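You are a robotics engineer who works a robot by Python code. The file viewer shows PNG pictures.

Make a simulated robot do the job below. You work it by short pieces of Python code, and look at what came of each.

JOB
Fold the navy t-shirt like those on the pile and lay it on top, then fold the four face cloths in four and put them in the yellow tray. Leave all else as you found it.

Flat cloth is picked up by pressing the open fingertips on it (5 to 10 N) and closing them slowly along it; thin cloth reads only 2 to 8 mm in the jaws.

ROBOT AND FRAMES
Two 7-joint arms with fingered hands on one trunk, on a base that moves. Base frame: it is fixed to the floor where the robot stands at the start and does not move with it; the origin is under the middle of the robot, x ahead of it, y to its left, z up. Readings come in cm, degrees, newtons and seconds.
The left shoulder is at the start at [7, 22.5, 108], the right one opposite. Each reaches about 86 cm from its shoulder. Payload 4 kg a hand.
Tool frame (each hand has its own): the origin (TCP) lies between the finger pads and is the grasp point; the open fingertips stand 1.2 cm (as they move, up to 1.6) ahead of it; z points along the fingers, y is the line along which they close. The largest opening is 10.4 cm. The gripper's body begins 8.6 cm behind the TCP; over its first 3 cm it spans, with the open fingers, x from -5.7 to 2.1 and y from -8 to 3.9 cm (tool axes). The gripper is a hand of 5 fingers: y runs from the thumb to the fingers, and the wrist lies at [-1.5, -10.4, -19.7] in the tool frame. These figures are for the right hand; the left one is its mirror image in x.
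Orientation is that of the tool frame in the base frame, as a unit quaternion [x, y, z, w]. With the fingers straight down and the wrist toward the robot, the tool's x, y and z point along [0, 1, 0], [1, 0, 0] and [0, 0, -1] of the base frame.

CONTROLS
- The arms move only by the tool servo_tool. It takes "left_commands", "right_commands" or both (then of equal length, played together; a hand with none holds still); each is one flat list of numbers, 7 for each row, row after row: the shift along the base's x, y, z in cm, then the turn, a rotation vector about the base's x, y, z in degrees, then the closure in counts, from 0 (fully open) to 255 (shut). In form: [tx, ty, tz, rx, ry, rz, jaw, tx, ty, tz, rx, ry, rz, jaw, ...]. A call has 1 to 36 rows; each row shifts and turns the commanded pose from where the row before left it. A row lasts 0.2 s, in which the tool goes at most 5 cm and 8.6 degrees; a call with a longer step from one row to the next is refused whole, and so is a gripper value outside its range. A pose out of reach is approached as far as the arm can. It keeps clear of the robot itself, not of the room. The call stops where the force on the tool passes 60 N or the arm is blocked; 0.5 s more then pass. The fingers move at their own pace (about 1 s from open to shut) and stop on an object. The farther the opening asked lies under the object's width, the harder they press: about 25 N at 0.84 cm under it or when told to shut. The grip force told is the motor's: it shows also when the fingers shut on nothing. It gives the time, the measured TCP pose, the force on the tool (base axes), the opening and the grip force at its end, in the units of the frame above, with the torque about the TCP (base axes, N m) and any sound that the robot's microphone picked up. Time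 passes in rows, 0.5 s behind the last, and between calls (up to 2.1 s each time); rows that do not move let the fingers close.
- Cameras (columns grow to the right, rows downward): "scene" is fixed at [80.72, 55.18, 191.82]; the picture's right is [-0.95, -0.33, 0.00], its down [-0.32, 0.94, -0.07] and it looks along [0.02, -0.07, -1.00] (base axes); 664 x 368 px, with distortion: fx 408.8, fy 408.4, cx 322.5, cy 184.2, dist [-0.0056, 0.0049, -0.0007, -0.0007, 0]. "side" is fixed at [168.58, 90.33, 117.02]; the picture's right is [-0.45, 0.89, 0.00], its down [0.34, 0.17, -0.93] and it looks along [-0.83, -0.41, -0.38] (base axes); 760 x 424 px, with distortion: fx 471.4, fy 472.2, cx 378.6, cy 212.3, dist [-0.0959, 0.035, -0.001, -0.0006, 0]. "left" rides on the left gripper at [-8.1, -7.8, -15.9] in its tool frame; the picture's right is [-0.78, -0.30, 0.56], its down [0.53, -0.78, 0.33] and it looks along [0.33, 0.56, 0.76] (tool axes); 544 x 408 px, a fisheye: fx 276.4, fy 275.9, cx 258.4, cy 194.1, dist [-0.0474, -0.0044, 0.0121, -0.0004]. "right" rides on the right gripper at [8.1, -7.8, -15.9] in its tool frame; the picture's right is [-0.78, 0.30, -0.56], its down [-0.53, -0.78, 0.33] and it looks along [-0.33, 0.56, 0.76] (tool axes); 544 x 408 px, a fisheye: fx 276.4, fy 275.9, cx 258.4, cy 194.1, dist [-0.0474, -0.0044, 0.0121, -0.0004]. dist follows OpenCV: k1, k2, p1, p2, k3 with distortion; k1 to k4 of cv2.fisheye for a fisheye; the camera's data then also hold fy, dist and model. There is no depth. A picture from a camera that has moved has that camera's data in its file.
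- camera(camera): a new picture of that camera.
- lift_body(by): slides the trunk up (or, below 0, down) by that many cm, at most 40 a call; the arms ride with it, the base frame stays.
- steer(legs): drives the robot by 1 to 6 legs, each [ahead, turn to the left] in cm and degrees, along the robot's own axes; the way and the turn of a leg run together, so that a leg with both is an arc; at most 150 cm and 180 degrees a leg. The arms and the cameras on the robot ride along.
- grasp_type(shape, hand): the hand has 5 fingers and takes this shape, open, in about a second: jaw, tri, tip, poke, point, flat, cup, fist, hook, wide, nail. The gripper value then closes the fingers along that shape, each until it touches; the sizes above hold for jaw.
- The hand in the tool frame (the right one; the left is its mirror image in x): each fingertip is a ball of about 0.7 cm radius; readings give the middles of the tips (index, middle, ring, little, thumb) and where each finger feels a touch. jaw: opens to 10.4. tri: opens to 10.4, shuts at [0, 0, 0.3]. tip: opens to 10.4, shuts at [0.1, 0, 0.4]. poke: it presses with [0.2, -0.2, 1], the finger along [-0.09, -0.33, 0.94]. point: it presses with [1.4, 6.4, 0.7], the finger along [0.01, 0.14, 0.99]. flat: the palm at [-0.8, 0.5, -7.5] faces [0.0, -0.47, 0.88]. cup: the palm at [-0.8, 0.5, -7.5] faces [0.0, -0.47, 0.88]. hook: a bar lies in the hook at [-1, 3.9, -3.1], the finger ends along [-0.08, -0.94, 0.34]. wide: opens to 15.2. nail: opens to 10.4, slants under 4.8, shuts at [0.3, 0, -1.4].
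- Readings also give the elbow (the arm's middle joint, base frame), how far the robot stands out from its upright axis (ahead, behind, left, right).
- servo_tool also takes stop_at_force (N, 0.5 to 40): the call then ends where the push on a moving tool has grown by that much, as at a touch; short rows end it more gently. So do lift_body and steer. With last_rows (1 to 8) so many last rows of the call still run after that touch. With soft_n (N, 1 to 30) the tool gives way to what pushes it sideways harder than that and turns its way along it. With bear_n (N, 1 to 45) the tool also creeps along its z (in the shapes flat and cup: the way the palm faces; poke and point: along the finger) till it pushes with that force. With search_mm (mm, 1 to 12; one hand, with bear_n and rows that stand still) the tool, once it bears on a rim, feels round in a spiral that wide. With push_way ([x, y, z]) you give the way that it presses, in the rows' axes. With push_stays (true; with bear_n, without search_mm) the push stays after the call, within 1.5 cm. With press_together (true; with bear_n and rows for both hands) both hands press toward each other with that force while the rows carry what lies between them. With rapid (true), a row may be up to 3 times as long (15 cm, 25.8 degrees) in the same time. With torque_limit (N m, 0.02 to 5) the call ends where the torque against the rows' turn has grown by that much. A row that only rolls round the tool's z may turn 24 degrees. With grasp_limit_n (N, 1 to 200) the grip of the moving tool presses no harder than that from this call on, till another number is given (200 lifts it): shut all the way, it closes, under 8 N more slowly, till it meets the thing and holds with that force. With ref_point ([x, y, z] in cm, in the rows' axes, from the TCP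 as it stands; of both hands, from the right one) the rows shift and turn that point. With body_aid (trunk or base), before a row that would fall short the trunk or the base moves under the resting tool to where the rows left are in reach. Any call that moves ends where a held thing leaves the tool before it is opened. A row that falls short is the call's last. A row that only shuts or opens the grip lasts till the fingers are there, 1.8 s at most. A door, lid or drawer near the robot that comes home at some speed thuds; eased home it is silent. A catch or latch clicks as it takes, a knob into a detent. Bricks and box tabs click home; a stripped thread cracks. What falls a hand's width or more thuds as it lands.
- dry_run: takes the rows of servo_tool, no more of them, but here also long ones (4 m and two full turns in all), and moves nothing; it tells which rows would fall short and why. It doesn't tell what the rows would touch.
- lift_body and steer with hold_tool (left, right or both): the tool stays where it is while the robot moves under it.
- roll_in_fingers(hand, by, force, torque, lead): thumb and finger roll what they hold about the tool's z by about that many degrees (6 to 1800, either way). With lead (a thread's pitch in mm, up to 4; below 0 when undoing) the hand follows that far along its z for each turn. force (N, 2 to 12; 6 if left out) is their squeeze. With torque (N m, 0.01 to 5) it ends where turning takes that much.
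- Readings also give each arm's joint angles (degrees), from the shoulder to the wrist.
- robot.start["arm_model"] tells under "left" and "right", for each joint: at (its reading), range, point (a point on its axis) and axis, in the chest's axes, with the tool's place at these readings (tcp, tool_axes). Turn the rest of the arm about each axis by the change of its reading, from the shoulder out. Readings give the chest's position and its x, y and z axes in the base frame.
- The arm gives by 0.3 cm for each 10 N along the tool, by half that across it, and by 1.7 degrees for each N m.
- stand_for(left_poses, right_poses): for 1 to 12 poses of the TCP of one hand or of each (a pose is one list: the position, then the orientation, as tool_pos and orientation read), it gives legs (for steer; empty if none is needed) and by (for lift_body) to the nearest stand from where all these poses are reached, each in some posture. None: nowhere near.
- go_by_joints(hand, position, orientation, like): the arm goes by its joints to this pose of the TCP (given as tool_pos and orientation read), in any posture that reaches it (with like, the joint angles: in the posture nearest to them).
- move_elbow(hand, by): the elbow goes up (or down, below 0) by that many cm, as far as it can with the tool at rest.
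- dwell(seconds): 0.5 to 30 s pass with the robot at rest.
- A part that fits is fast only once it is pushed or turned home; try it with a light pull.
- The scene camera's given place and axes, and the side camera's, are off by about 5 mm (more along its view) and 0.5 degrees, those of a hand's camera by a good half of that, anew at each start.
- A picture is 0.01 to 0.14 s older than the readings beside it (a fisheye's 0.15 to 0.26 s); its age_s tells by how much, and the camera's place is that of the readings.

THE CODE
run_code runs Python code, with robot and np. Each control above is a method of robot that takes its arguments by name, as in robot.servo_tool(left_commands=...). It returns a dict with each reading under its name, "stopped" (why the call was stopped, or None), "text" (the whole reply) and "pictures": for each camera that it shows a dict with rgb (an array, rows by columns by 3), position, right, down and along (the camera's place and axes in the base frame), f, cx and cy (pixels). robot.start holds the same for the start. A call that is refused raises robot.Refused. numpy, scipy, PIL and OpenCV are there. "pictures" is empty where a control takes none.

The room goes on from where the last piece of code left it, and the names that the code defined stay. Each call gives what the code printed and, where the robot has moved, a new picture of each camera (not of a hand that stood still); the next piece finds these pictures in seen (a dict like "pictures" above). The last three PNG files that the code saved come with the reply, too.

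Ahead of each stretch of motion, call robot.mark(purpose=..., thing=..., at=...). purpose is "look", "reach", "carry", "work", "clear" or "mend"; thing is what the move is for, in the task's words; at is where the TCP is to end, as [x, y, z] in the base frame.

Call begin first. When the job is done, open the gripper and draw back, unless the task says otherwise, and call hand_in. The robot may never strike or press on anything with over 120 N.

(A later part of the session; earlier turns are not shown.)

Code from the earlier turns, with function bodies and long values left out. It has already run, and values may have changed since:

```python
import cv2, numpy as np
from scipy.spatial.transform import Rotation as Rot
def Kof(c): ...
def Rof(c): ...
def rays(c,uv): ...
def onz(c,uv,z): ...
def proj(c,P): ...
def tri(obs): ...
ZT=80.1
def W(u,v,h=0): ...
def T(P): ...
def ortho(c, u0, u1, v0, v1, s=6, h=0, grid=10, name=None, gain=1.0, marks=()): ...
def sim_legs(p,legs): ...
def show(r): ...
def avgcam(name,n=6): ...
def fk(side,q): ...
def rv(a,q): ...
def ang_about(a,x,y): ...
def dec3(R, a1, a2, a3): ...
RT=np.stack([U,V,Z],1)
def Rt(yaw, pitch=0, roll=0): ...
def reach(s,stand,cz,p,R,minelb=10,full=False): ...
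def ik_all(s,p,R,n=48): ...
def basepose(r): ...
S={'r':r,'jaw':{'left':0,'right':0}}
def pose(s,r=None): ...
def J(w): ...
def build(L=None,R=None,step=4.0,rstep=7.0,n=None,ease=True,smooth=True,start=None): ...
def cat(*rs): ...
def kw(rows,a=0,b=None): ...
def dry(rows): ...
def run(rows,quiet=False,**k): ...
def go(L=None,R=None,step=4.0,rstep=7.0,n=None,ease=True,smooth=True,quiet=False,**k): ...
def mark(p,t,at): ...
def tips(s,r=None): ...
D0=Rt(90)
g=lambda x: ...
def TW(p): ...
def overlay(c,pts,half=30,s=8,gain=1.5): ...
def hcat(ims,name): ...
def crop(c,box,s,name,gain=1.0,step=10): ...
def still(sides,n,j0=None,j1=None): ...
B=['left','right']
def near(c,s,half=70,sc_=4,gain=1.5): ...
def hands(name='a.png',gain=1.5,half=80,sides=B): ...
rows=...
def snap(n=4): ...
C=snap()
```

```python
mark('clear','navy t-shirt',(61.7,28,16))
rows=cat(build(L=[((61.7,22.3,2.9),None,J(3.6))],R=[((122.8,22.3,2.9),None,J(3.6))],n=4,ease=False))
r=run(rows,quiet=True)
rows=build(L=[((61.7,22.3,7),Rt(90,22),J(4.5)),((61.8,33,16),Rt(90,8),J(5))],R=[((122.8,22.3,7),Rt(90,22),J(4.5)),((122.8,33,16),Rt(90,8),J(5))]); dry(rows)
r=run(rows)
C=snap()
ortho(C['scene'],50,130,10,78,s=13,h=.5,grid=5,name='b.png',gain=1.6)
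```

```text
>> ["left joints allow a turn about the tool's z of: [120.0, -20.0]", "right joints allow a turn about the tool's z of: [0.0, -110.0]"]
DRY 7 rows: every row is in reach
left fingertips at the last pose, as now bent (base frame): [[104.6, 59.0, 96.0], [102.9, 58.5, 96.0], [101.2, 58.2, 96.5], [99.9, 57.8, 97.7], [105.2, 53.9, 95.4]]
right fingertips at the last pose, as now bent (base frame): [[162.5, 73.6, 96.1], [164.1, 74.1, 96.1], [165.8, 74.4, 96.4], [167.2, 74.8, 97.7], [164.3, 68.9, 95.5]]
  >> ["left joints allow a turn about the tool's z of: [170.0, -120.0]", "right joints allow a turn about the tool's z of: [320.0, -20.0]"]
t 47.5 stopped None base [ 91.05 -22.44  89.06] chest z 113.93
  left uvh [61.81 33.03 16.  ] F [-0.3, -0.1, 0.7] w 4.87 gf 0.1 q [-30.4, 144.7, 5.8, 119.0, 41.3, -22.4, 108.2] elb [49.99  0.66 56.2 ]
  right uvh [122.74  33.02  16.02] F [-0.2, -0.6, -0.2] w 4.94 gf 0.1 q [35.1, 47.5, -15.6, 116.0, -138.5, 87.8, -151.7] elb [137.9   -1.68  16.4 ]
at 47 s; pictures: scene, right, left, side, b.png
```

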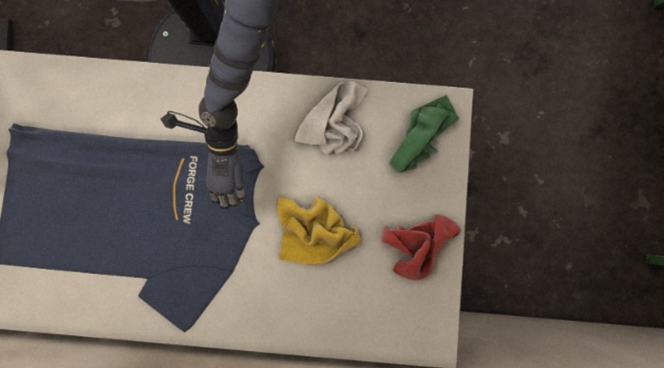

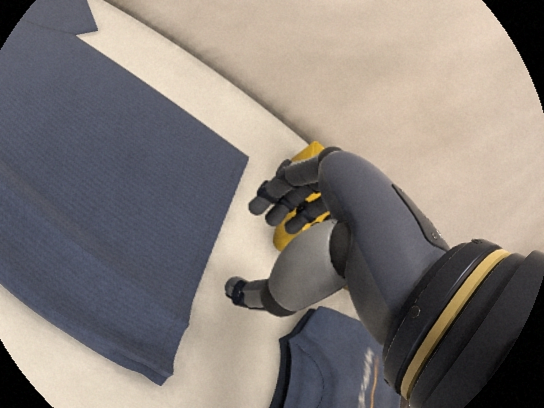

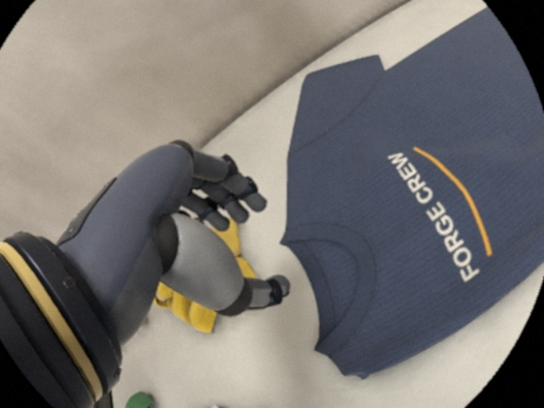

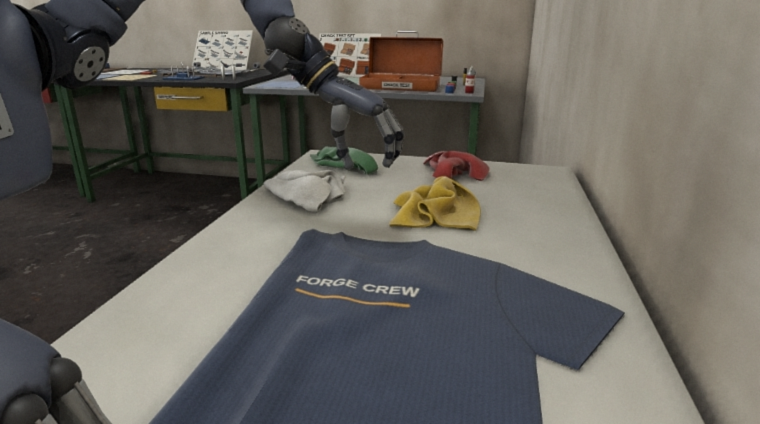

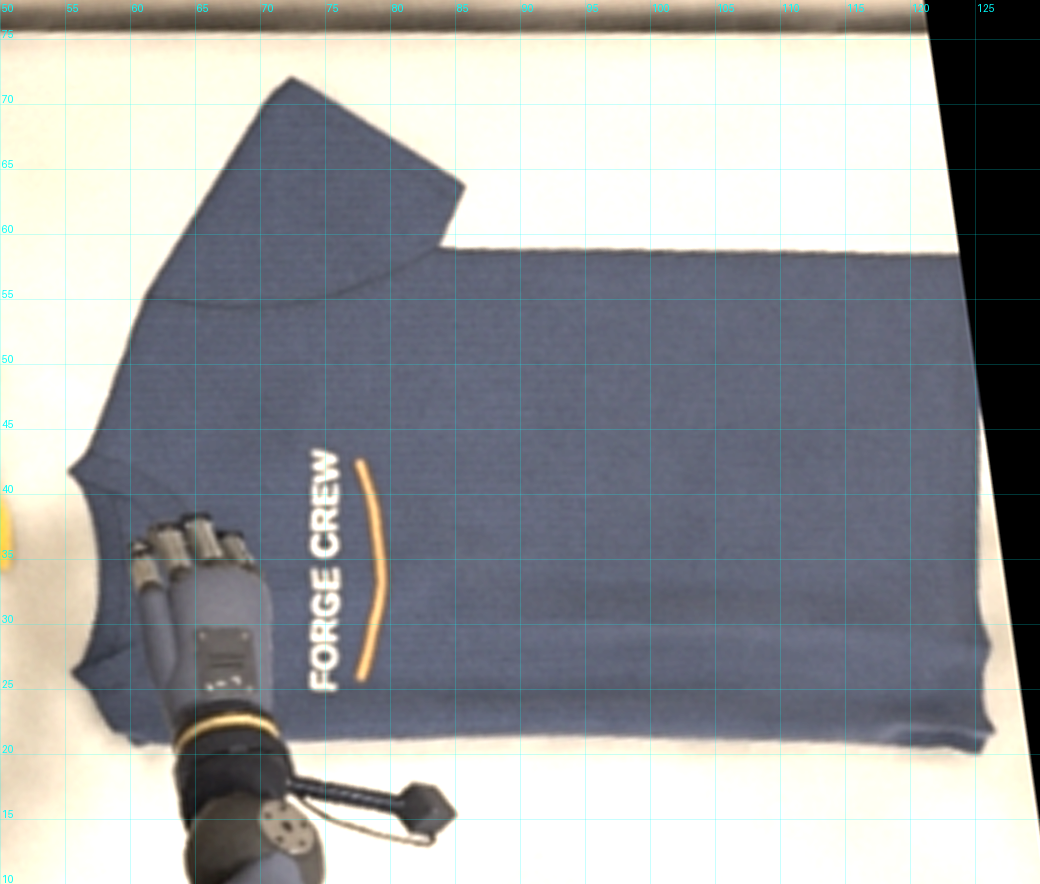

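```python
def stand(): 
    r=S['r']; return basepose(r), r['chest position'][2]
def chest2T(P):
    st,cz=stand(); return np.asarray(P)@rv([0,0,1],np.radians(st[2])).T+np.array([st[0],st[1],cz-ZT])
def sols(s,p,R,**k):
    st,cz=stand(); return reach(s,st,cz,p,R,full=True,**k)
def jpath(s,q1,n=9):
    q0=np.array(S['r'][s+'_joint angles'])
    for t in np.linspace(0,1,n):
        p,Rm,pts,_=fk(s,q0+(q1-q0)*t); print(round(t,2),'tcp',chest2T(p),'wrist',chest2T(pts[5]),'elb',chest2T(pts[3]))
so=sols('right',(122.6,48,9),D0)
for m,q,e in so:
    if q[5]<0: print(round(m),q.round(),chest2T(e))
```

```text
31 [ 50.  11.   2.  70.  11. -84.  -6.] [120.45  10.16  14.53]
30 [ 50.   7.   8.  70.   5. -85. -11.] [118.3   10.57  14.46]
26 [ 51.   3.  14.  70.  -0. -85. -15.] [116.15  11.01  14.67]
22 [ 52.  -1.  20.  70.  -6. -85. -19.] [114.06  11.46  15.16]
18 [ 54.  -5.  27.  70. -12. -84. -24.] [112.06  11.93  15.93]
14 [ 56.  -9.  33.  70. -17. -83. -28.] [110.17  12.4   16.96]
11 [ 59. -12.  40.  70. -23. -81. -32.] [108.44  12.86  18.23]
8 [ 62. -15.  47.  70. -28. -79. -37.] [106.89  13.3   19.72]
5 [ 65. -18.  54.  70. -33. -77. -40.] [105.56  13.72  21.41]
3 [ 69. -20.  61.  70. -38. -75. -44.] [104.45  14.12  23.27]
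1 [ 73. -22.  69.  70. -43. -72. -48.] [103.59  14.47  25.26]
1 [ 95. -22. 109.  70. -67. -54. -62.] [103.43  15.53  36.  ]
2 [ 99. -21. 117.  70. -72. -49. -64.] [104.22  15.57  38.05]
4 [103. -19. 124.  70. -77. -45. -65.] [105.27  15.55  39.98]
7 [107. -16. 131.  70. -82. -41. -67.] [106.55  15.47  41.76]
9 [110. -13. 138.  70. -88. -36. -67.] [108.05  15.33  43.36]
2 [112. -10. 145.  70. -94. -32. -67.] [109.74  15.14  44.75]
4 [ 111.   34. -143.   70.  100.  -28.   37.] [131.34  10.71  42.61]
13 [ 108.   37. -134.   70.   93.  -32.   38.] [132.68  10.29  40.92]
21 [ 104.   39. -126.   70.   87.  -37.   38.] [133.79   9.9   39.07]
31 [  99.   42. -116.   70.   82.  -41.   37.] [134.64   9.54  37.08]
40 [  94.   43. -107.   70.   76.  -46.   36.] [135.23   9.22  34.98]
50 [ 88.  44. -97.  70.  72. -50.  34.] [135.55   8.96  32.83]
61 [ 82.  44. -86.  70.  67. -54.  32.] [135.58   8.74  30.64]
57 [ 77.  43. -76.  70.  62. -58.  30.] [135.33   8.58  28.46]
53 [ 71.  42. -66.  70.  57. -62.  27.] [134.81   8.48  26.33]
50 [ 66.  40. -57.  70.  53. -65.  24.] [134.01   8.44  24.29]
46 [ 62.  37. -48.  70.  48. -69.  21.] [132.97   8.46  22.36]
43 [ 59.  34. -40.  70.  43. -72.  18.] [131.68   8.54  20.58]
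40 [ 56.  31. -32.  70.  38. -75.  14.] [130.18   8.68  18.98]
38 [ 53.  27. -24.  70.  33. -77.  11.] [128.49   8.88  17.59]
35 [ 52.  23. -18.  70.  27. -80.   7.] [126.64   9.13  16.43]
33 [ 51.  19. -11.  70.  22. -82.   2.] [124.66   9.43  15.53]
32 [ 50.  15.  -5.  70.  16. -83.  -2.] [122.59   9.77  14.89]
at 47 s; pictures: none, as the robot has not moved
```

```python
jpath('right',np.array([82,44,-86,70,67,-54,32.]),13)
```

```text
0.0 tcp [122.8   33.05  16.06] wrist [124.33  19.97  34.15] elb [137.89  -1.59  16.37]
0.08 tcp [113.69  33.79  17.19] wrist [123.48  21.99  33.48] elb [137.66  -0.32  17.16]
0.17 tcp [106.37  33.51  20.81] wrist [122.65  23.9   32.78] elb [137.44   0.9   18.04]
0.25 tcp [101.89  33.77  26.13] wrist [121.9   25.71  32.06] elb [137.22   2.05  19.  ]
0.33 tcp [100.49  35.74  31.68] wrist [121.25  27.4   31.34] elb [137.     3.12  20.03]
0.42 tcp [101.82  39.72  35.79] wrist [120.77  29.    30.63] elb [136.79   4.13  21.14]
0.5 tcp [105.09  45.05  37.16] wrist [120.48  30.5   29.95] elb [136.59   5.05  22.31]
0.58 tcp [109.38  50.43  35.31] wrist [120.42  31.91  29.34] elb [136.39   5.89  23.55]
0.67 tcp [113.84  54.47  30.64] wrist [120.63  33.23  28.82] elb [136.21   6.65  24.84]
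0.75 tcp [117.77  56.2   24.31] wrist [121.11  34.46  28.44] elb [136.04   7.31  26.19]
0.83 tcp [120.69  55.34  17.74] wrist [121.88  35.61  28.22] elb [135.87   7.87  27.58]
0.92 tcp [122.36  52.3   12.23] wrist [122.96  36.66  28.22] elb [135.72   8.34  29.01]
1.0 tcp [122.77  47.93   8.67] wrist [124.32  37.6   28.46] elb [135.58   8.71  30.47]
at 47 s; pictures: none, as the robot has not moved
```

```python
def quat(Rm): return [float(x) for x in Rot.from_matrix(RT@Rm).as_quat()]
def byjoints(s,p,Rm,like=None):
    k={} if like is None else dict(like=[float(x) for x in like])
    r=robot.go_by_joints(hand=s,position=[float(x) for x in W(*p)],orientation=quat(Rm),**k); S['r']=r; show(r); return r
mark('reach','navy t-shirt',(122.6,47.8,1.2))
try:
    r=byjoints('right',(122.6,47.8,10),D0,[82,44,-86,70,67,-54,32.])
except robot.Refused as e:
    print('refused',e)
```

```text
t 52.7 stopped None base [ 91.07 -22.45  89.06] chest z 114.0
  left uvh [61.81 33.01 15.98] F [0.2, -0.4, -1.3] w 4.87 gf 0.1 q [-30.6, 144.3, 6.0, 119.1, 40.8, -22.9, 108.4] elb [49.87  0.59 56.1 ]
  right uvh [122.58  47.83   9.98] F [0.7, -0.4, -0.9] w 4.94 gf 0.1 q [81.2, 44.2, -82.4, 71.2, 65.3, -56.6, 31.3] elb [135.65   8.59  30.3 ]
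at 53 s; pictures: scene, right, side
```

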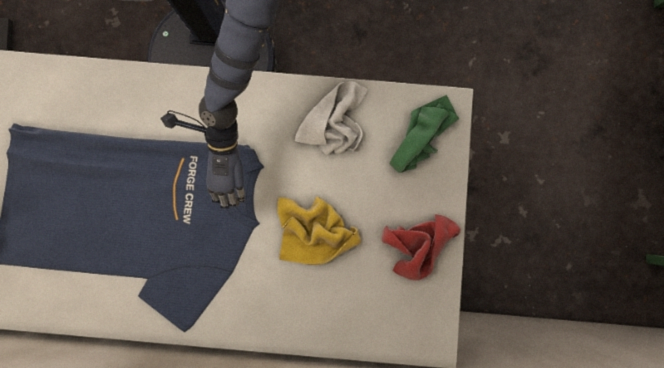

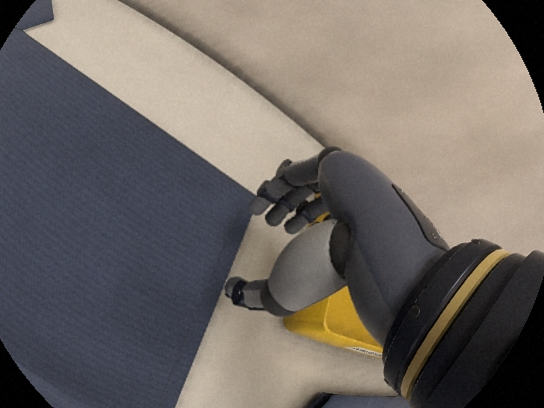

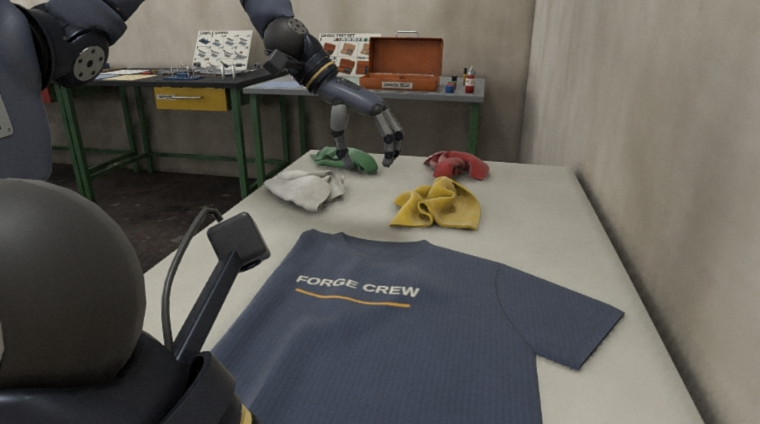

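```python
def pinch(sides,force=7,npress=5,nclose=9):
    r=run(cat(still(sides,npress),still(sides,nclose,None,255),still(sides,2,255,255)),bear_n=force)
    return r
mark('reach','navy t-shirt',(62.6,47.7,1.2))
r=go(L=[((62.5,46,7),D0),((62.6,47.8,1.7),D0)],R=[((122.6,47.7,6),D0),((122.6,47.5,1.7),D0)],step=3.5)
r=pinch(B)
hands()
```

```text
>> ['left hand out of reach, approached as far as the arm can: row 6 (row 6: joint 1, 2 at its end (1 is at the shoulder); short by 0.8 cm and 0.0 degrees)', "left joints allow a turn about the tool's z of: [0.0, 0.0]", "right joints allow a turn about the tool's z of: [90.0, -60.0]"]
t 54.4 stopped None base [ 91.07 -22.47  89.06] chest z 114.1
  left uvh [62.46 46.23  6.39] F [2.3, -0.9, -1.1] w 4.87 gf 0.0 q [-66.7, 146.7, 31.5, 78.7, 86.1, -23.8, 55.9] elb [51.86 11.74 43.6 ]
  right uvh [122.66  47.65   5.13] F [-0.1, -1.3, -0.1] w 4.94 gf 0.0 q [76.7, 43.6, -83.6, 69.7, 62.8, -51.3, 32.7] elb [135.41   8.44  28.4 ]
  >> ['left hand out of reach, approached as far as the arm can: row 1 (row 1: joint 1, 2 at its end (1 is at the shoulder); short by 0.0 cm and 0.0 degrees)', "left joints allow a turn about the tool's z of: [0.0, 0.0]", "right joints allow a turn about the tool's z of: [90.0, -60.0]"]
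t 55.1 stopped None base [ 91.06 -22.44  89.06] chest z 114.09
  left uvh [62.44 46.09  6.25] F [-0.5, 0.4, 0.3] w 4.87 gf 0.1 q [-66.6, 146.6, 31.1, 79.3, 84.8, -23.5, 57.3] elb [51.84 11.64 43.6 ]
  right uvh [122.65  47.62   4.79] F [-1.4, -0.5, 0.1] w 4.94 gf 0.1 q [76.3, 43.5, -83.7, 69.7, 62.5, -51.0, 32.9] elb [135.31   8.47  28.2 ]
at 55 s; pictures: scene, right, left, side, a.png
```

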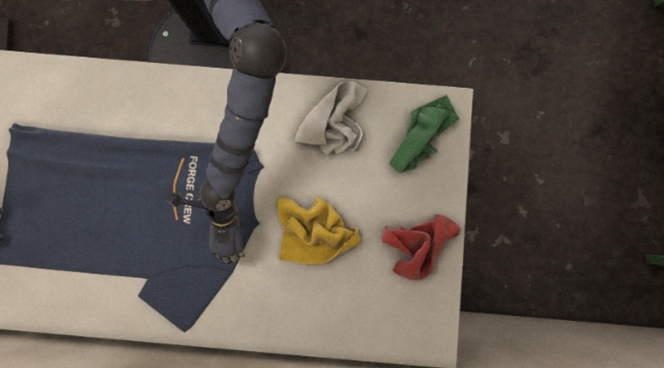

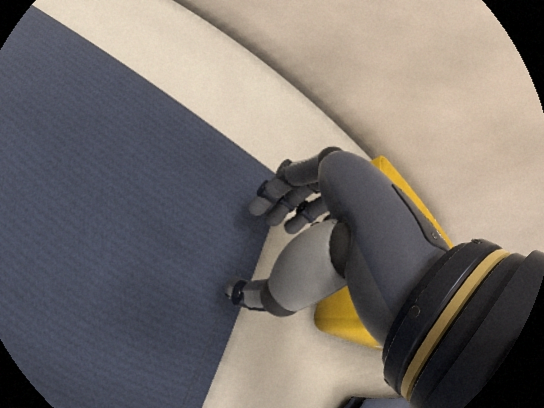

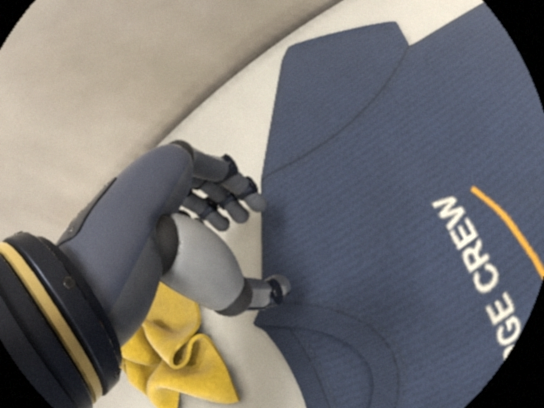

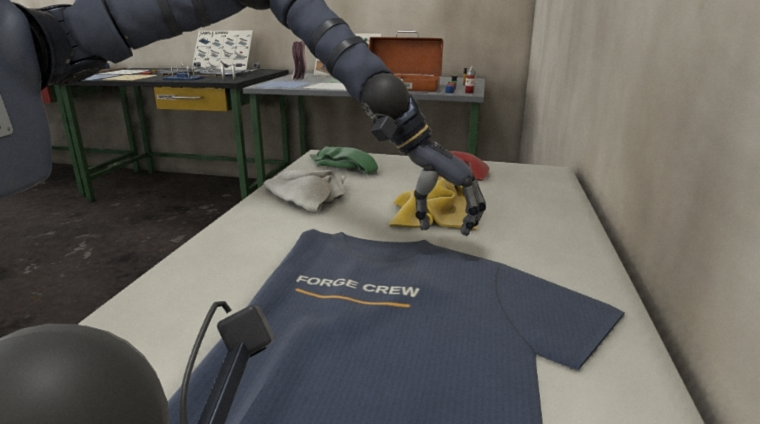

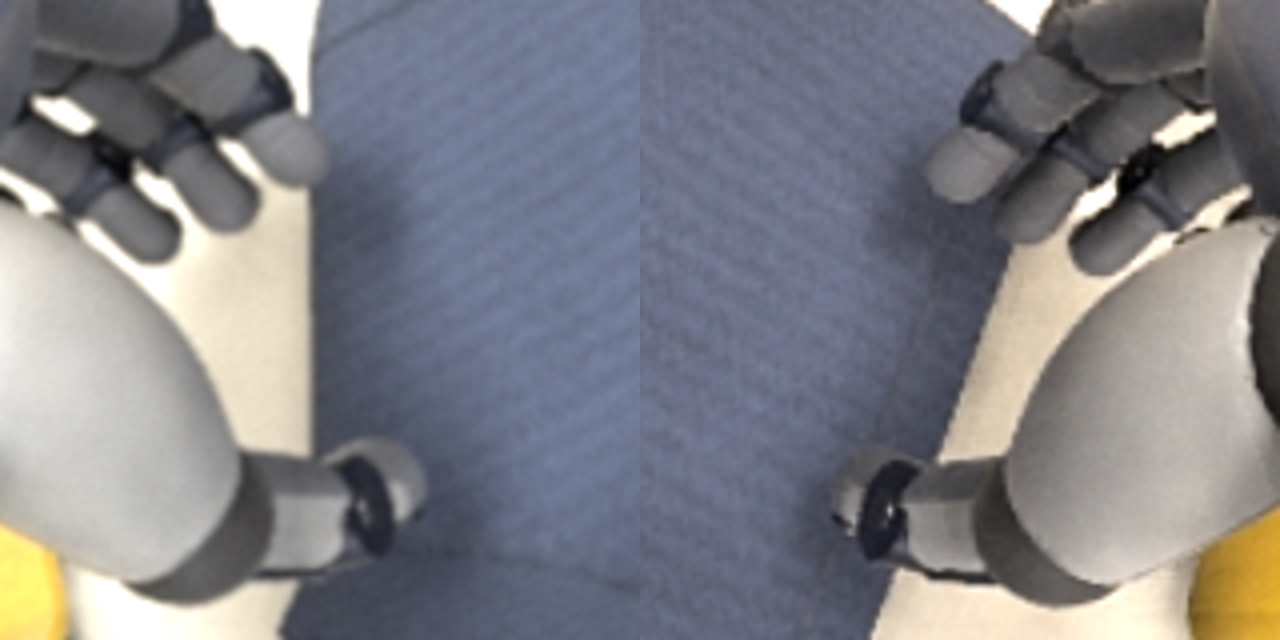

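```python
S['jaw']={'left':J(5),'right':J(5)}
class Short(Exception): pass
def run(rows,quiet=False,check=True,allow=False,**k):
    n=len(next(iter(rows.values()))); ch=int(np.ceil(n/36)); sz=int(np.ceil(n/ch))
    if check and any(np.abs(v[:,:6]).sum()>0 for v in rows.values()):
        d=dry(rows,False)
        if 'every row is in reach' not in d['text'] and not allow:
            raise Short(d['text'])
    for a in range(0,n,sz):
        r=robot.servo_tool(**kw(rows,a,a+sz),**k); S['r']=r
        extra=[l for l in r['text'].split('\n') if not l.startswith(('left_','right_','clock','trunk travel','robot x','stands out','chest ','left joints allow','right joints allow'))]
        if extra: print('  >>',extra)
        short='out of reach' in r['text']
        for s,v in rows.items():
            want=float(v[a:a+sz][-1,6])
            S['jaw'][s]=want if not (short or r['stopped']) or v[a,6]==want else (255 if r[s+'_grip_force']>5 else J(r[s+'_grip_width']))
        if short and not allow: show(r); raise Short('fell short')
        if r['stopped']: break
    if not quiet: show(r)
    return r
def dry(rows,pr=True):
    n=len(next(iter(rows.values())))
    if n>36:
        k=int(np.ceil(n/36)); new={}
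        for s,v in rows.items():
            o=[]
            for i in range(0,n,k):
                c=v[i:i+k]; Rr=Rot.identity()
                for x in c: Rr=Rot.from_rotvec(x[3:6],degrees=True)*Rr
                o.append(np.r_[c[:,:3].sum(0),Rr.as_rotvec(degrees=True),c[-1,6]])
            new[s]=np.array(o)
        rows=new
    d=robot.dry_run(**kw(rows))
    if pr: print('DRY',n,'rows:',[l for l in d['text'].split('\n') if 'fingertips at' not in l])
    return d
so=sols('left',(62.6,47.8,10),D0)
for m,q,e in so:
    if q[5]<0 and m>25: print(round(m),q.round(),chest2T(e))
jpath('left',np.array([88,44,-97,70,72,-50,34.]),13)
```

```text
28 [ 49.  10.   2.  75.   9. -87.  -4.] [63.41 10.67 13.97]
29 [ 49.  14.  -4.  75.  14. -86.   1.] [61.11 10.37 14.33]
30 [ 49.  19. -10.  75.  20. -85.   5.] [58.88 10.1  14.98]
32 [ 50.  23. -17.  75.  25. -83.  10.] [56.74  9.86 15.91]
34 [ 52.  27. -23.  75.  30. -81.  14.] [54.74  9.67 17.12]
37 [ 54.  31. -31.  75.  35. -78.  18.] [52.91  9.53 18.58]
40 [ 57.  35. -38.  75.  40. -75.  22.] [51.29  9.43 20.27]
43 [ 61.  38. -46.  75.  45. -72.  25.] [49.89  9.38 22.15]
46 [ 65.  41. -55.  75.  50. -69.  29.] [48.75  9.38 24.2 ]
50 [ 71.  43. -65.  75.  55. -65.  32.] [47.88  9.43 26.37]
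54 [ 76.  45. -75.  75.  59. -61.  35.] [47.3   9.53 28.64]
58 [ 83.  45. -85.  75.  64. -57.  37.] [47.02  9.68 30.96]
51 [ 89.  45. -96.  75.  68. -53.  40.] [47.04  9.87 33.3 ]
41 [  95.   44. -106.   75.   73.  -48.   42.] [47.36 10.11 35.61]
31 [ 101.   43. -116.   75.   77.  -44.   44.] [47.98 10.38 37.85]
27 [ 49.   5.   8.  75.   3. -88.  -8.] [65.73 11.   13.92]
0.0 tcp [62.42 46.07  6.24] wrist [60.95 35.53 25.92] elb [51.83 11.67 43.6 ]
0.08 tcp [47.32 45.91 13.91] wrist [50.3  33.63 32.37] elb [47.51  6.52 47.29]
0.17 tcp [34.45 41.64 19.18] wrist [40.81 29.14 36.62] elb [43.71  0.7  48.79]
0.25 tcp [24.78 35.23 20.69] wrist [33.1  23.45 37.8 ] elb [40.54 -4.92 48.03]
0.33 tcp [18.93 28.96 18.32] wrist [27.67 18.17 35.87] elb [38.12 -9.53 45.28]
0.42 tcp [17.08 24.72 13.09] wrist [24.82 14.72 31.55] elb [ 36.52 -12.44  41.09]
0.5 tcp [18.98 23.53  6.73] wrist [24.63 13.92 26.13] elb [ 35.76 -13.27  36.25]
0.58 tcp [23.99 25.41  1.04] wrist [26.95 15.91 21.09] elb [ 35.88 -11.92  31.61]
0.67 tcp [31.19 29.57 -2.58] wrist [31.43 20.14 17.71] elb [36.83 -8.67 28.  ]
0.75 tcp [39.5  34.87 -3.47] wrist [37.55 25.59 16.79] elb [38.56 -4.05 26.07]
0.83 tcp [47.88 40.22 -1.63] wrist [44.71 31.08 18.54] elb [41.01  1.21 26.23]
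0.92 tcp [55.4  44.92  2.53] wrist [52.3  35.64 22.64] elb [44.06  6.27 28.57]
1.0 tcp [61.41 48.72  8.55] wrist [59.72 38.61 28.44] elb [47.62 10.35 32.89]
at 55 s; pictures: none, as the robot has not moved
```

```python
mark('mend','navy t-shirt',(62.6,47.8,15))
r=go(L=[((64,40,17),D0)])
try:
    r=byjoints('left',(62.6,47.8,15),D0,[85,45,-85,75,66,-58,35.])
except robot.Refused as e:
    print('refused',e)
```

```text
t 56.5 stopped None base [ 91.06 -22.44  89.06] chest z 114.06
  left uvh [64.02 40.14 16.82] F [0.3, 0.2, -0.5] w 4.87 gf 0.1 q [-48.7, 138.3, 33.5, 97.5, 84.8, -36.7, 57.5] elb [47.89  5.42 49.5 ]
  right uvh [122.63  47.62   4.79] F [-0.9, -1.6, -0.4] w 4.94 gf 0.0 q [76.4, 43.5, -83.6, 69.7, 62.6, -51.0, 32.8] elb [135.31   8.47  28.2 ]
t 61.3 stopped None base [ 91.07 -22.43  89.06] chest z 114.05
  left uvh [62.57 47.83 15.02] F [1.7, -1.1, -0.4] w 4.87 gf 0.0 q [84.9, 45.4, -80.0, 75.5, 65.2, -63.7, 34.3] elb [46.93  9.79 32.1 ]
  right uvh [122.63  47.64   4.78] F [0.1, -0.3, 0.1] w 4.94 gf 0.0 q [76.4, 43.5, -83.6, 69.7, 62.5, -51.0, 32.8] elb [135.31   8.47  28.2 ]
at 61 s; pictures: scene, left, side
```

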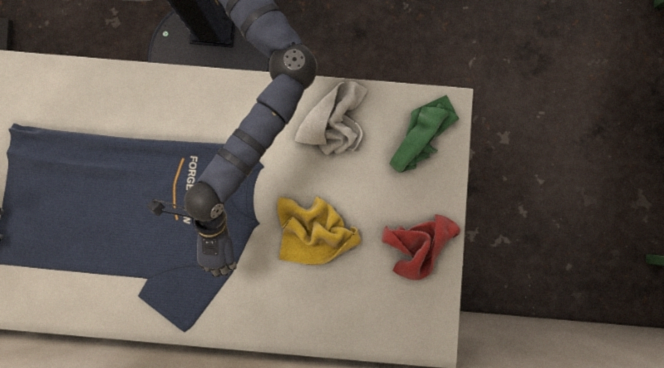

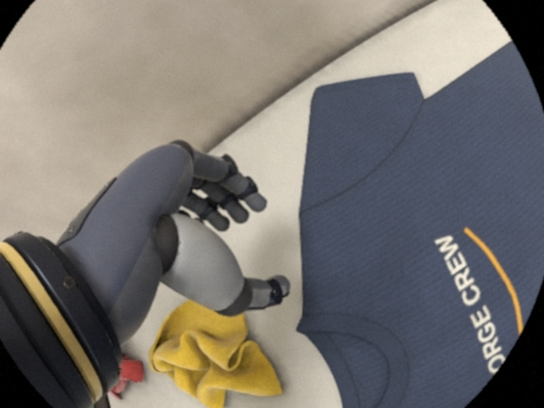

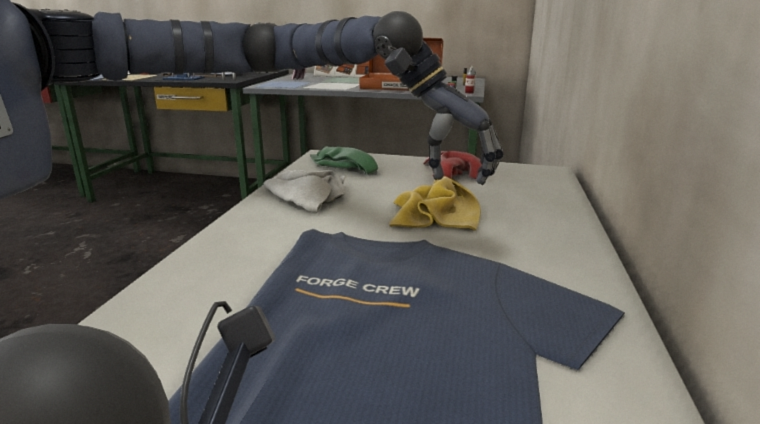

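```python
mark('reach','navy t-shirt',(62.6,47.8,1.2))
r=go(L=[((62.6,47.8,1.7),D0)],R=[((122.6,47.5,1.7),D0)],step=3)
r=pinch(B)
hands()
```

```text
t 62.8 stopped None base [ 91.04 -22.43  89.06] chest z 114.01
  left uvh [62.63 47.76  1.61] F [-0.2, -0.9, -1.0] w 4.87 gf 0.0 q [72.8, 43.2, -83.7, 71.5, 56.8, -49.7, 39.2] elb [47.93  9.64 26.6 ]
  right uvh [122.58  47.5    1.72] F [-0.2, -0.2, 0.2] w 4.94 gf 0.0 q [73.4, 42.6, -83.9, 68.0, 60.8, -48.0, 33.5] elb [135.     8.44  26.8 ]
t 68.7 stopped None base [ 91.04 -22.69  89.06] chest z 114.01
  left uvh [62.6  47.8   1.13] F [-1.1, -1.1, 6.8] w 0.7 gf 25.0 q [71.9, 42.7, -83.3, 70.6, 55.9, -48.7, 39.4] elb [48.15  9.69 26.2 ]
  right uvh [122.56  47.51   1.06] F [-0.5, -0.5, 7.2] w 0.82 gf 25.1 q [72.3, 42.2, -83.6, 67.3, 59.9, -46.7, 33.8] elb [134.8    8.49  26.3 ]
at 69 s; pictures: scene, right, left, side, a.png
```

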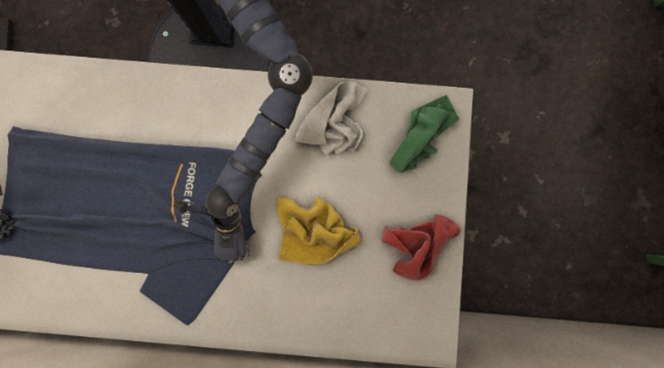

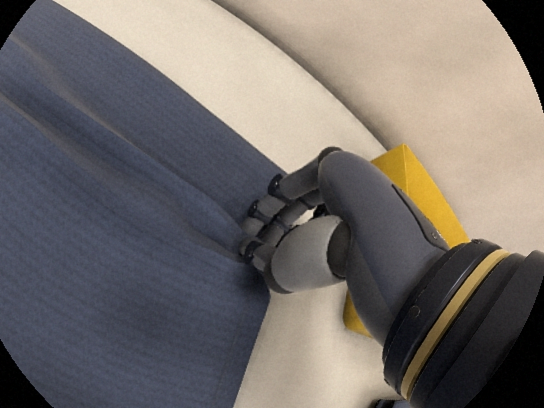

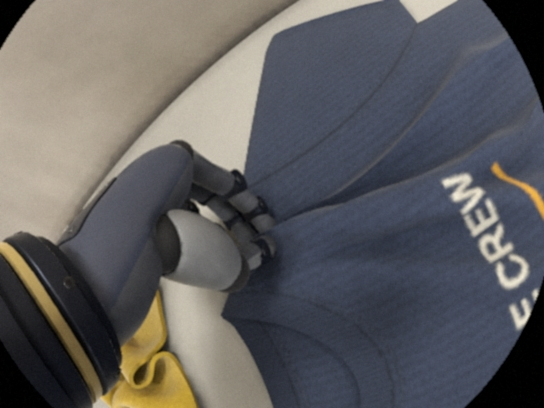

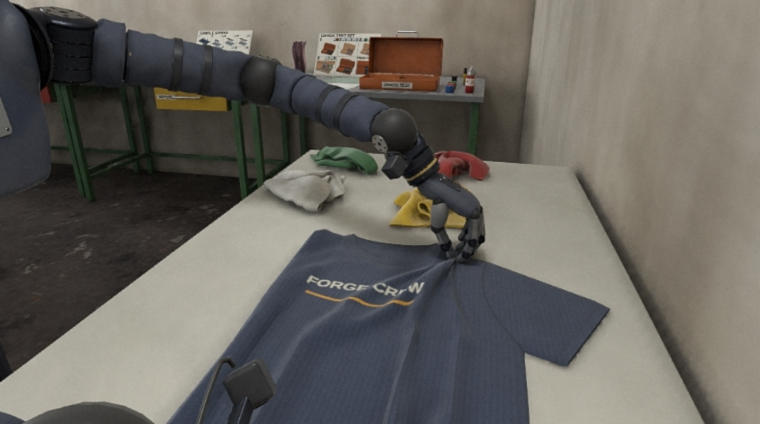

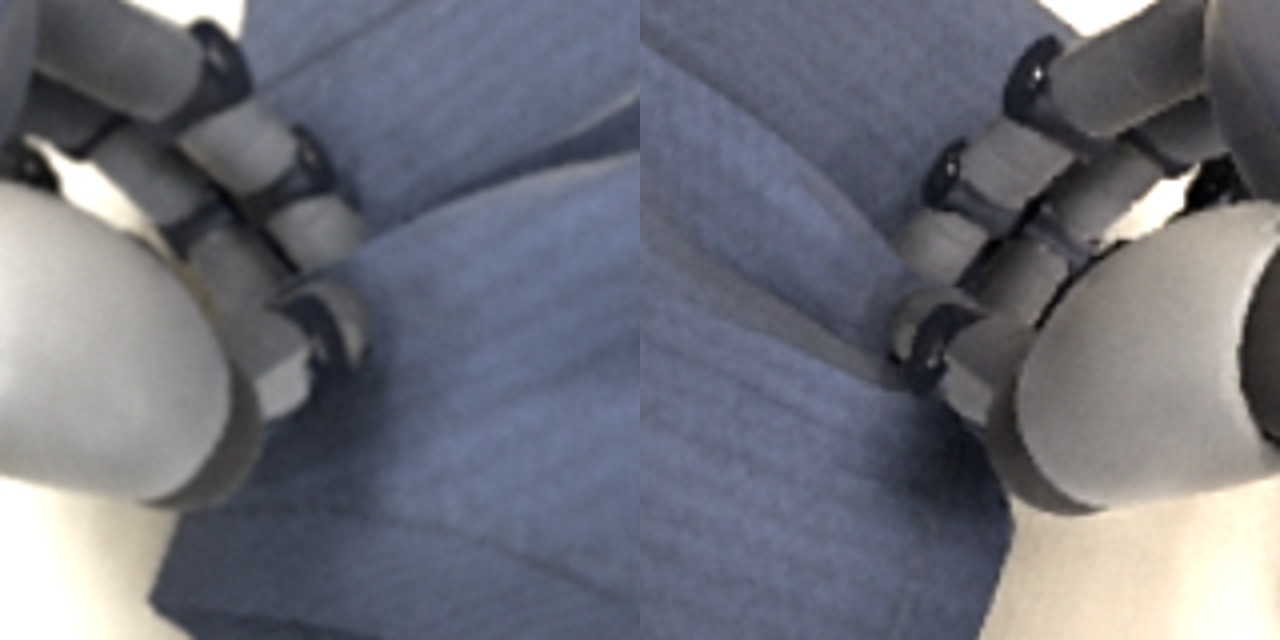

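```python
mark('work','navy t-shirt',(62.3,22.5,27))
r=go(L=[((62.5,46.5,3.5),),((62.3,32,17),Rt(90,-5))],R=[((122.7,46.3,3.5),),((122.9,31.8,17),Rt(90,-5))],step=2.5)
```

```text
t 71.5 stopped None base [ 91.05 -22.42  89.06] chest z 114.18
  left uvh [62.35 31.92 16.37] F [2.0, 0.9, -0.8] w 0.53 gf 25.2 q [83.3, 65.1, -76.4, 111.3, 67.3, -76.5, 48.1] elb [39.85  0.95 32.7 ]
  right uvh [122.96  31.81  16.26] F [-1.8, -1.0, -1.0] w 0.31 gf 25.0 q [83.9, 65.9, -77.3, 108.5, 68.7, -74.0, 43.0] elb [143.21  -1.06  32.9 ]
at 72 s; pictures: scene, right, left, side
```

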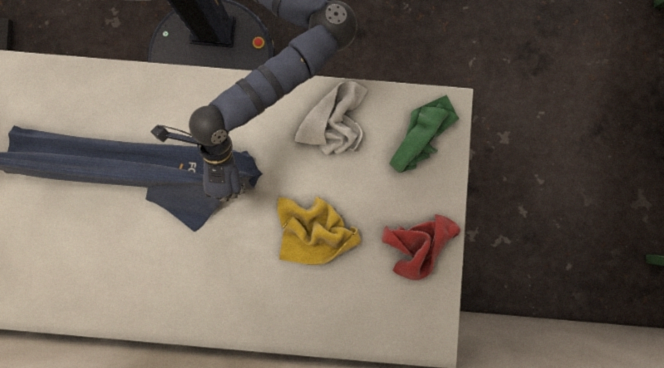

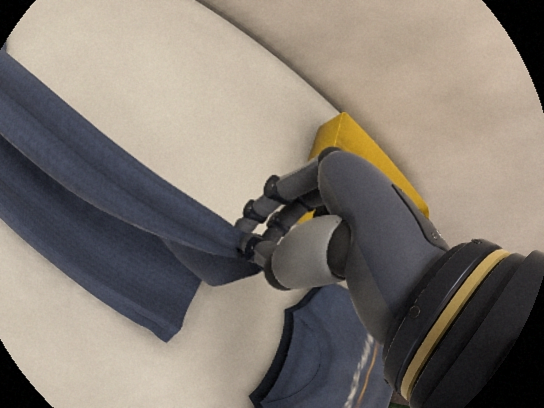

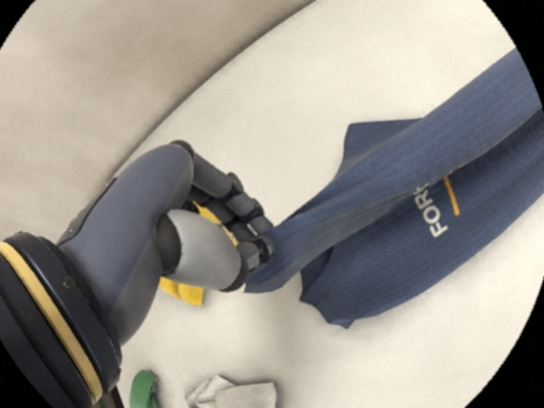

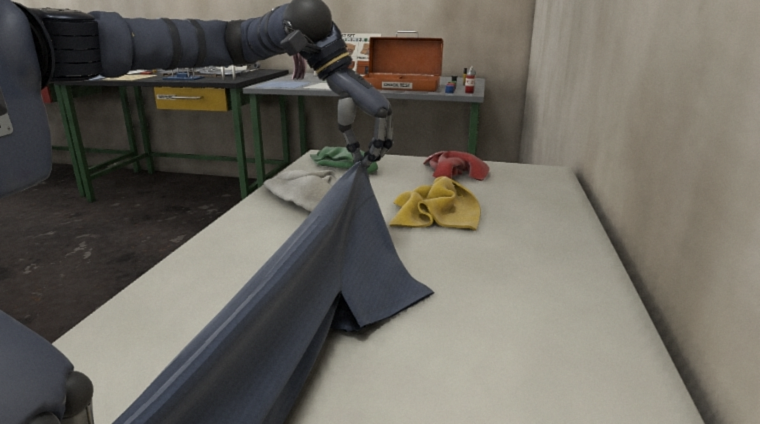

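```python
mark('work','navy t-shirt',(62.3,23,27.5))
r=go(L=[((62.4,23,27.5),Rt(90,-5))],R=[((122.8,22.8,27.5),Rt(90,-5))],step=2.5)
C=snap(3)
crop(C['side'],(100,60,500,424),3,'a.png',1.6,step=0)
```

```text
t 74.4 stopped None base [ 91.06 -22.44  89.06] chest z 114.09
  left uvh [62.41 23.03 27.51] F [1.5, 0.8, -0.8] w 0.53 gf 24.6 q [97.3, 72.2, -69.2, 124.2, 82.0, -92.3, 51.1] elb [38.05 -2.92 36.2 ]
  right uvh [122.77  22.73  27.49] F [-1.3, 0.0, -1.8] w 0.26 gf 24.8 q [97.4, 74.1, -69.9, 121.6, 83.1, -90.0, 45.6] elb [145.04  -5.65  36.1 ]
at 75 s; pictures: scene, right, left, side, a.png
```

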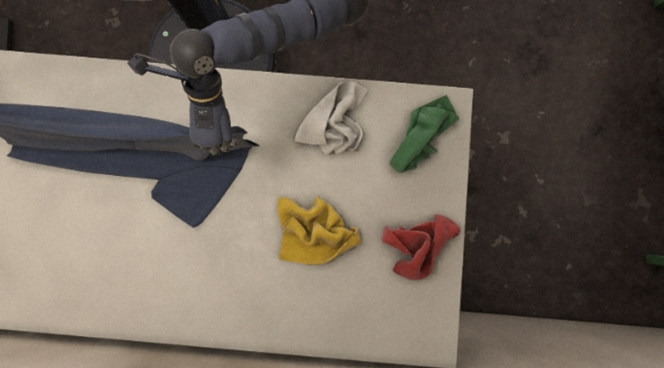

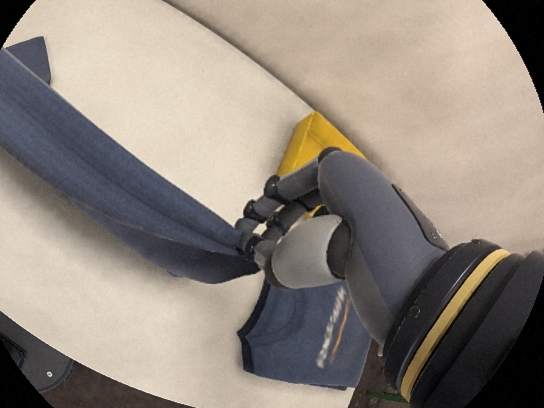

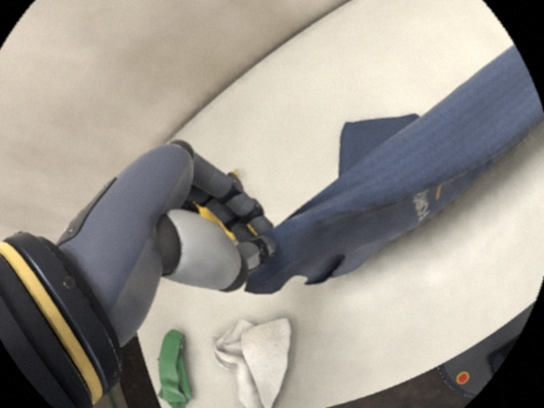

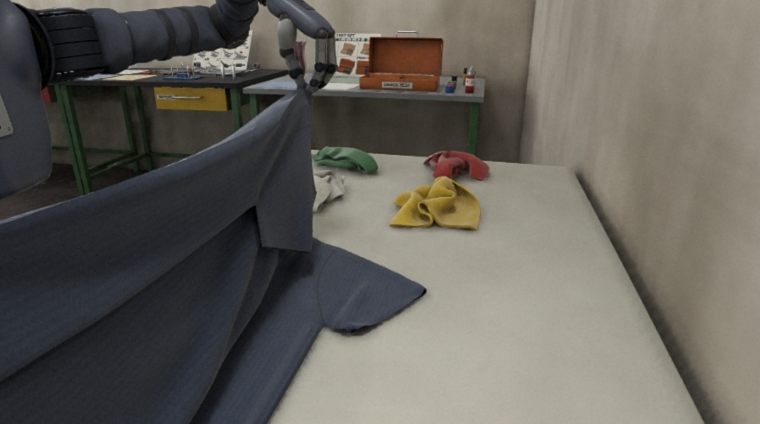

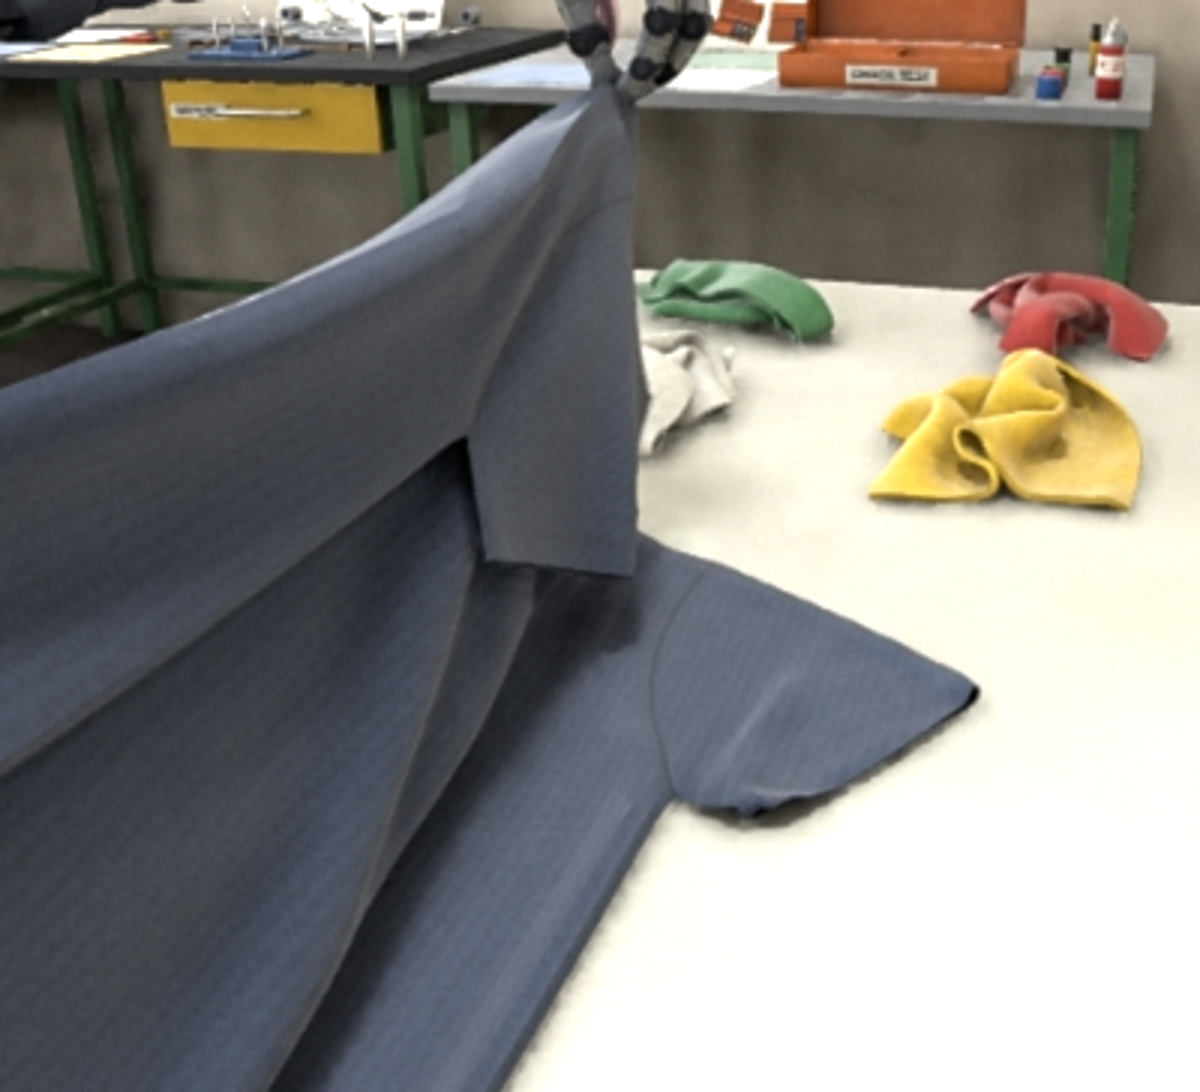

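```python
ortho(C['scene'],50,130,5,60,s=14,h=.5,grid=5,name='b.png',gain=1.8)
ortho(C['side'],50,110,15,55,s=18,h=.5,grid=5,name='a.png',gain=1.8)
```

```text
at 75 s; pictures: b.png, a.png
```

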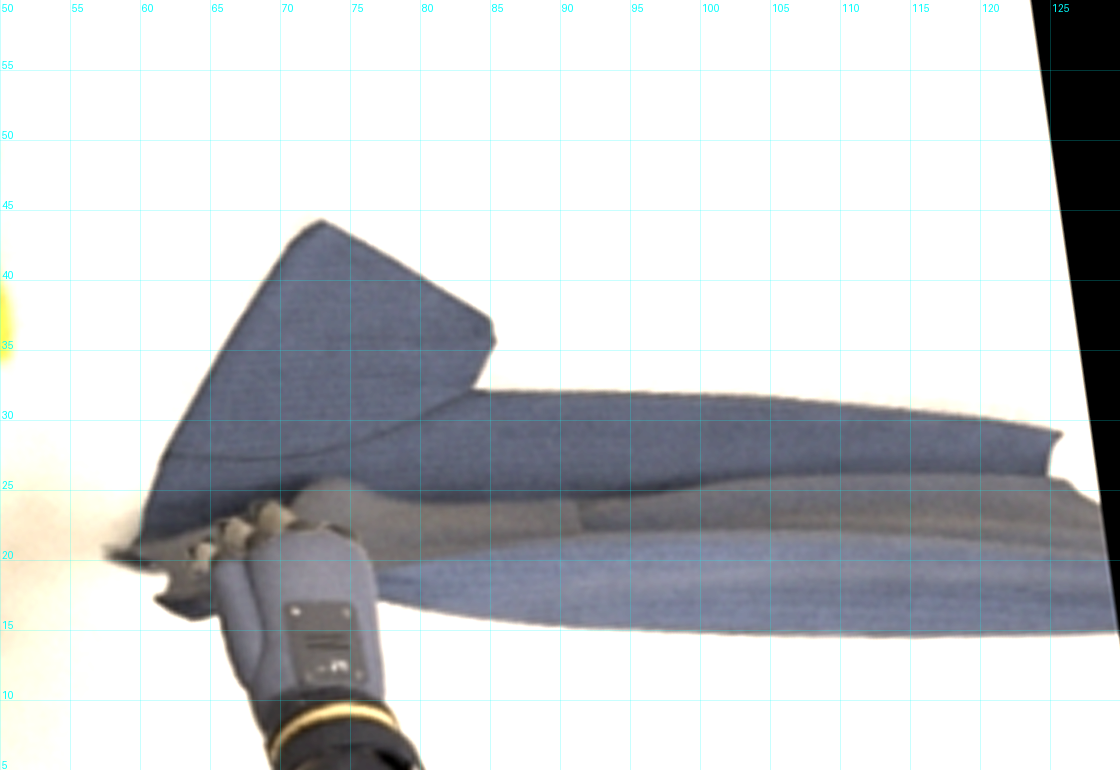

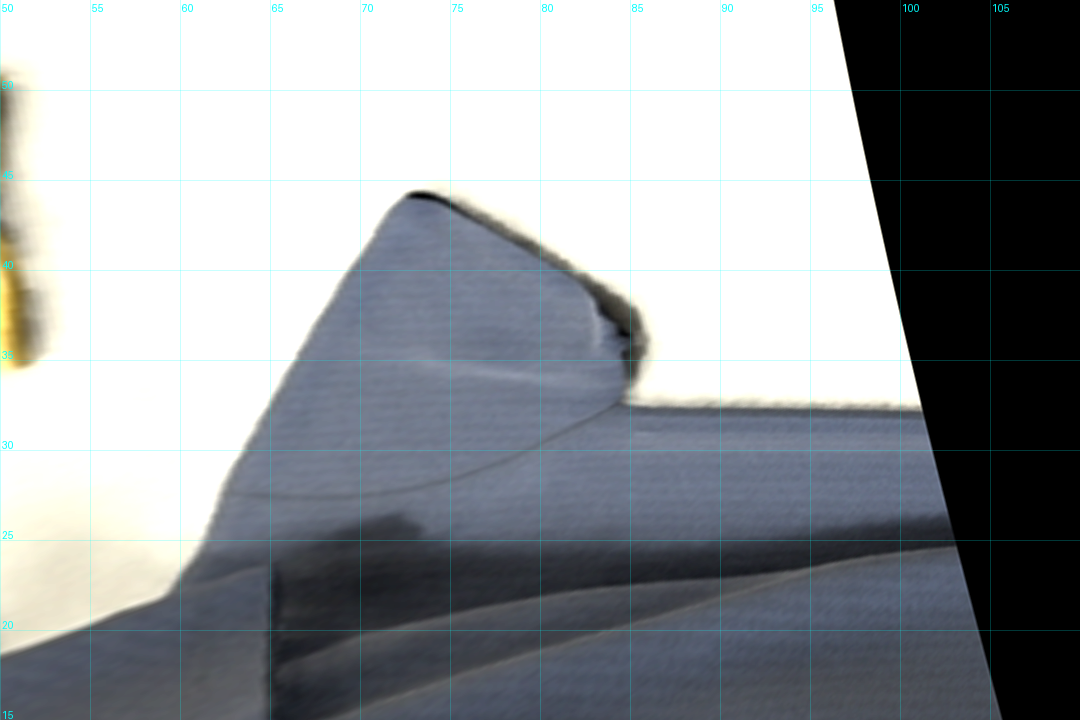

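```python
mark('work','navy t-shirt',(62.3,48,2.2))
rows=build(L=[((62.4,26,26),Rt(90,-6)),((62.4,45.5,4.2),Rt(90,-16)),((62.4,47.8,2.2),Rt(90,-17))],R=[((122.8,25.8,26),Rt(90,-6)),((122.8,45.3,4.2),Rt(90,-16)),((122.8,47.6,2.2),Rt(90,-17))],step=2.0)
r=run(rows)
C=snap(3)
ortho(C['scene'],50,130,10,60,s=14,h=.5,grid=5,name='b.png',gain=1.7)
```

```text
t 79.9 stopped None base [ 91.05 -22.45  89.06] chest z 114.11
  left uvh [62.41 47.75  2.25] F [1.0, -1.9, -0.1] w 0.48 gf 24.9 q [76.0, 32.0, -79.2, 49.3, 72.4, -65.4, 19.2] elb [53.32 13.43 27.4 ]
  right uvh [122.73  47.61   2.23] F [-0.9, -2.3, -0.2] w 0.26 gf 25.0 q [76.6, 30.0, -79.3, 44.0, 74.4, -64.6, 13.6] elb [128.97  12.75  27.5 ]
at 80 s; pictures: scene, right, left, side, b.png
```

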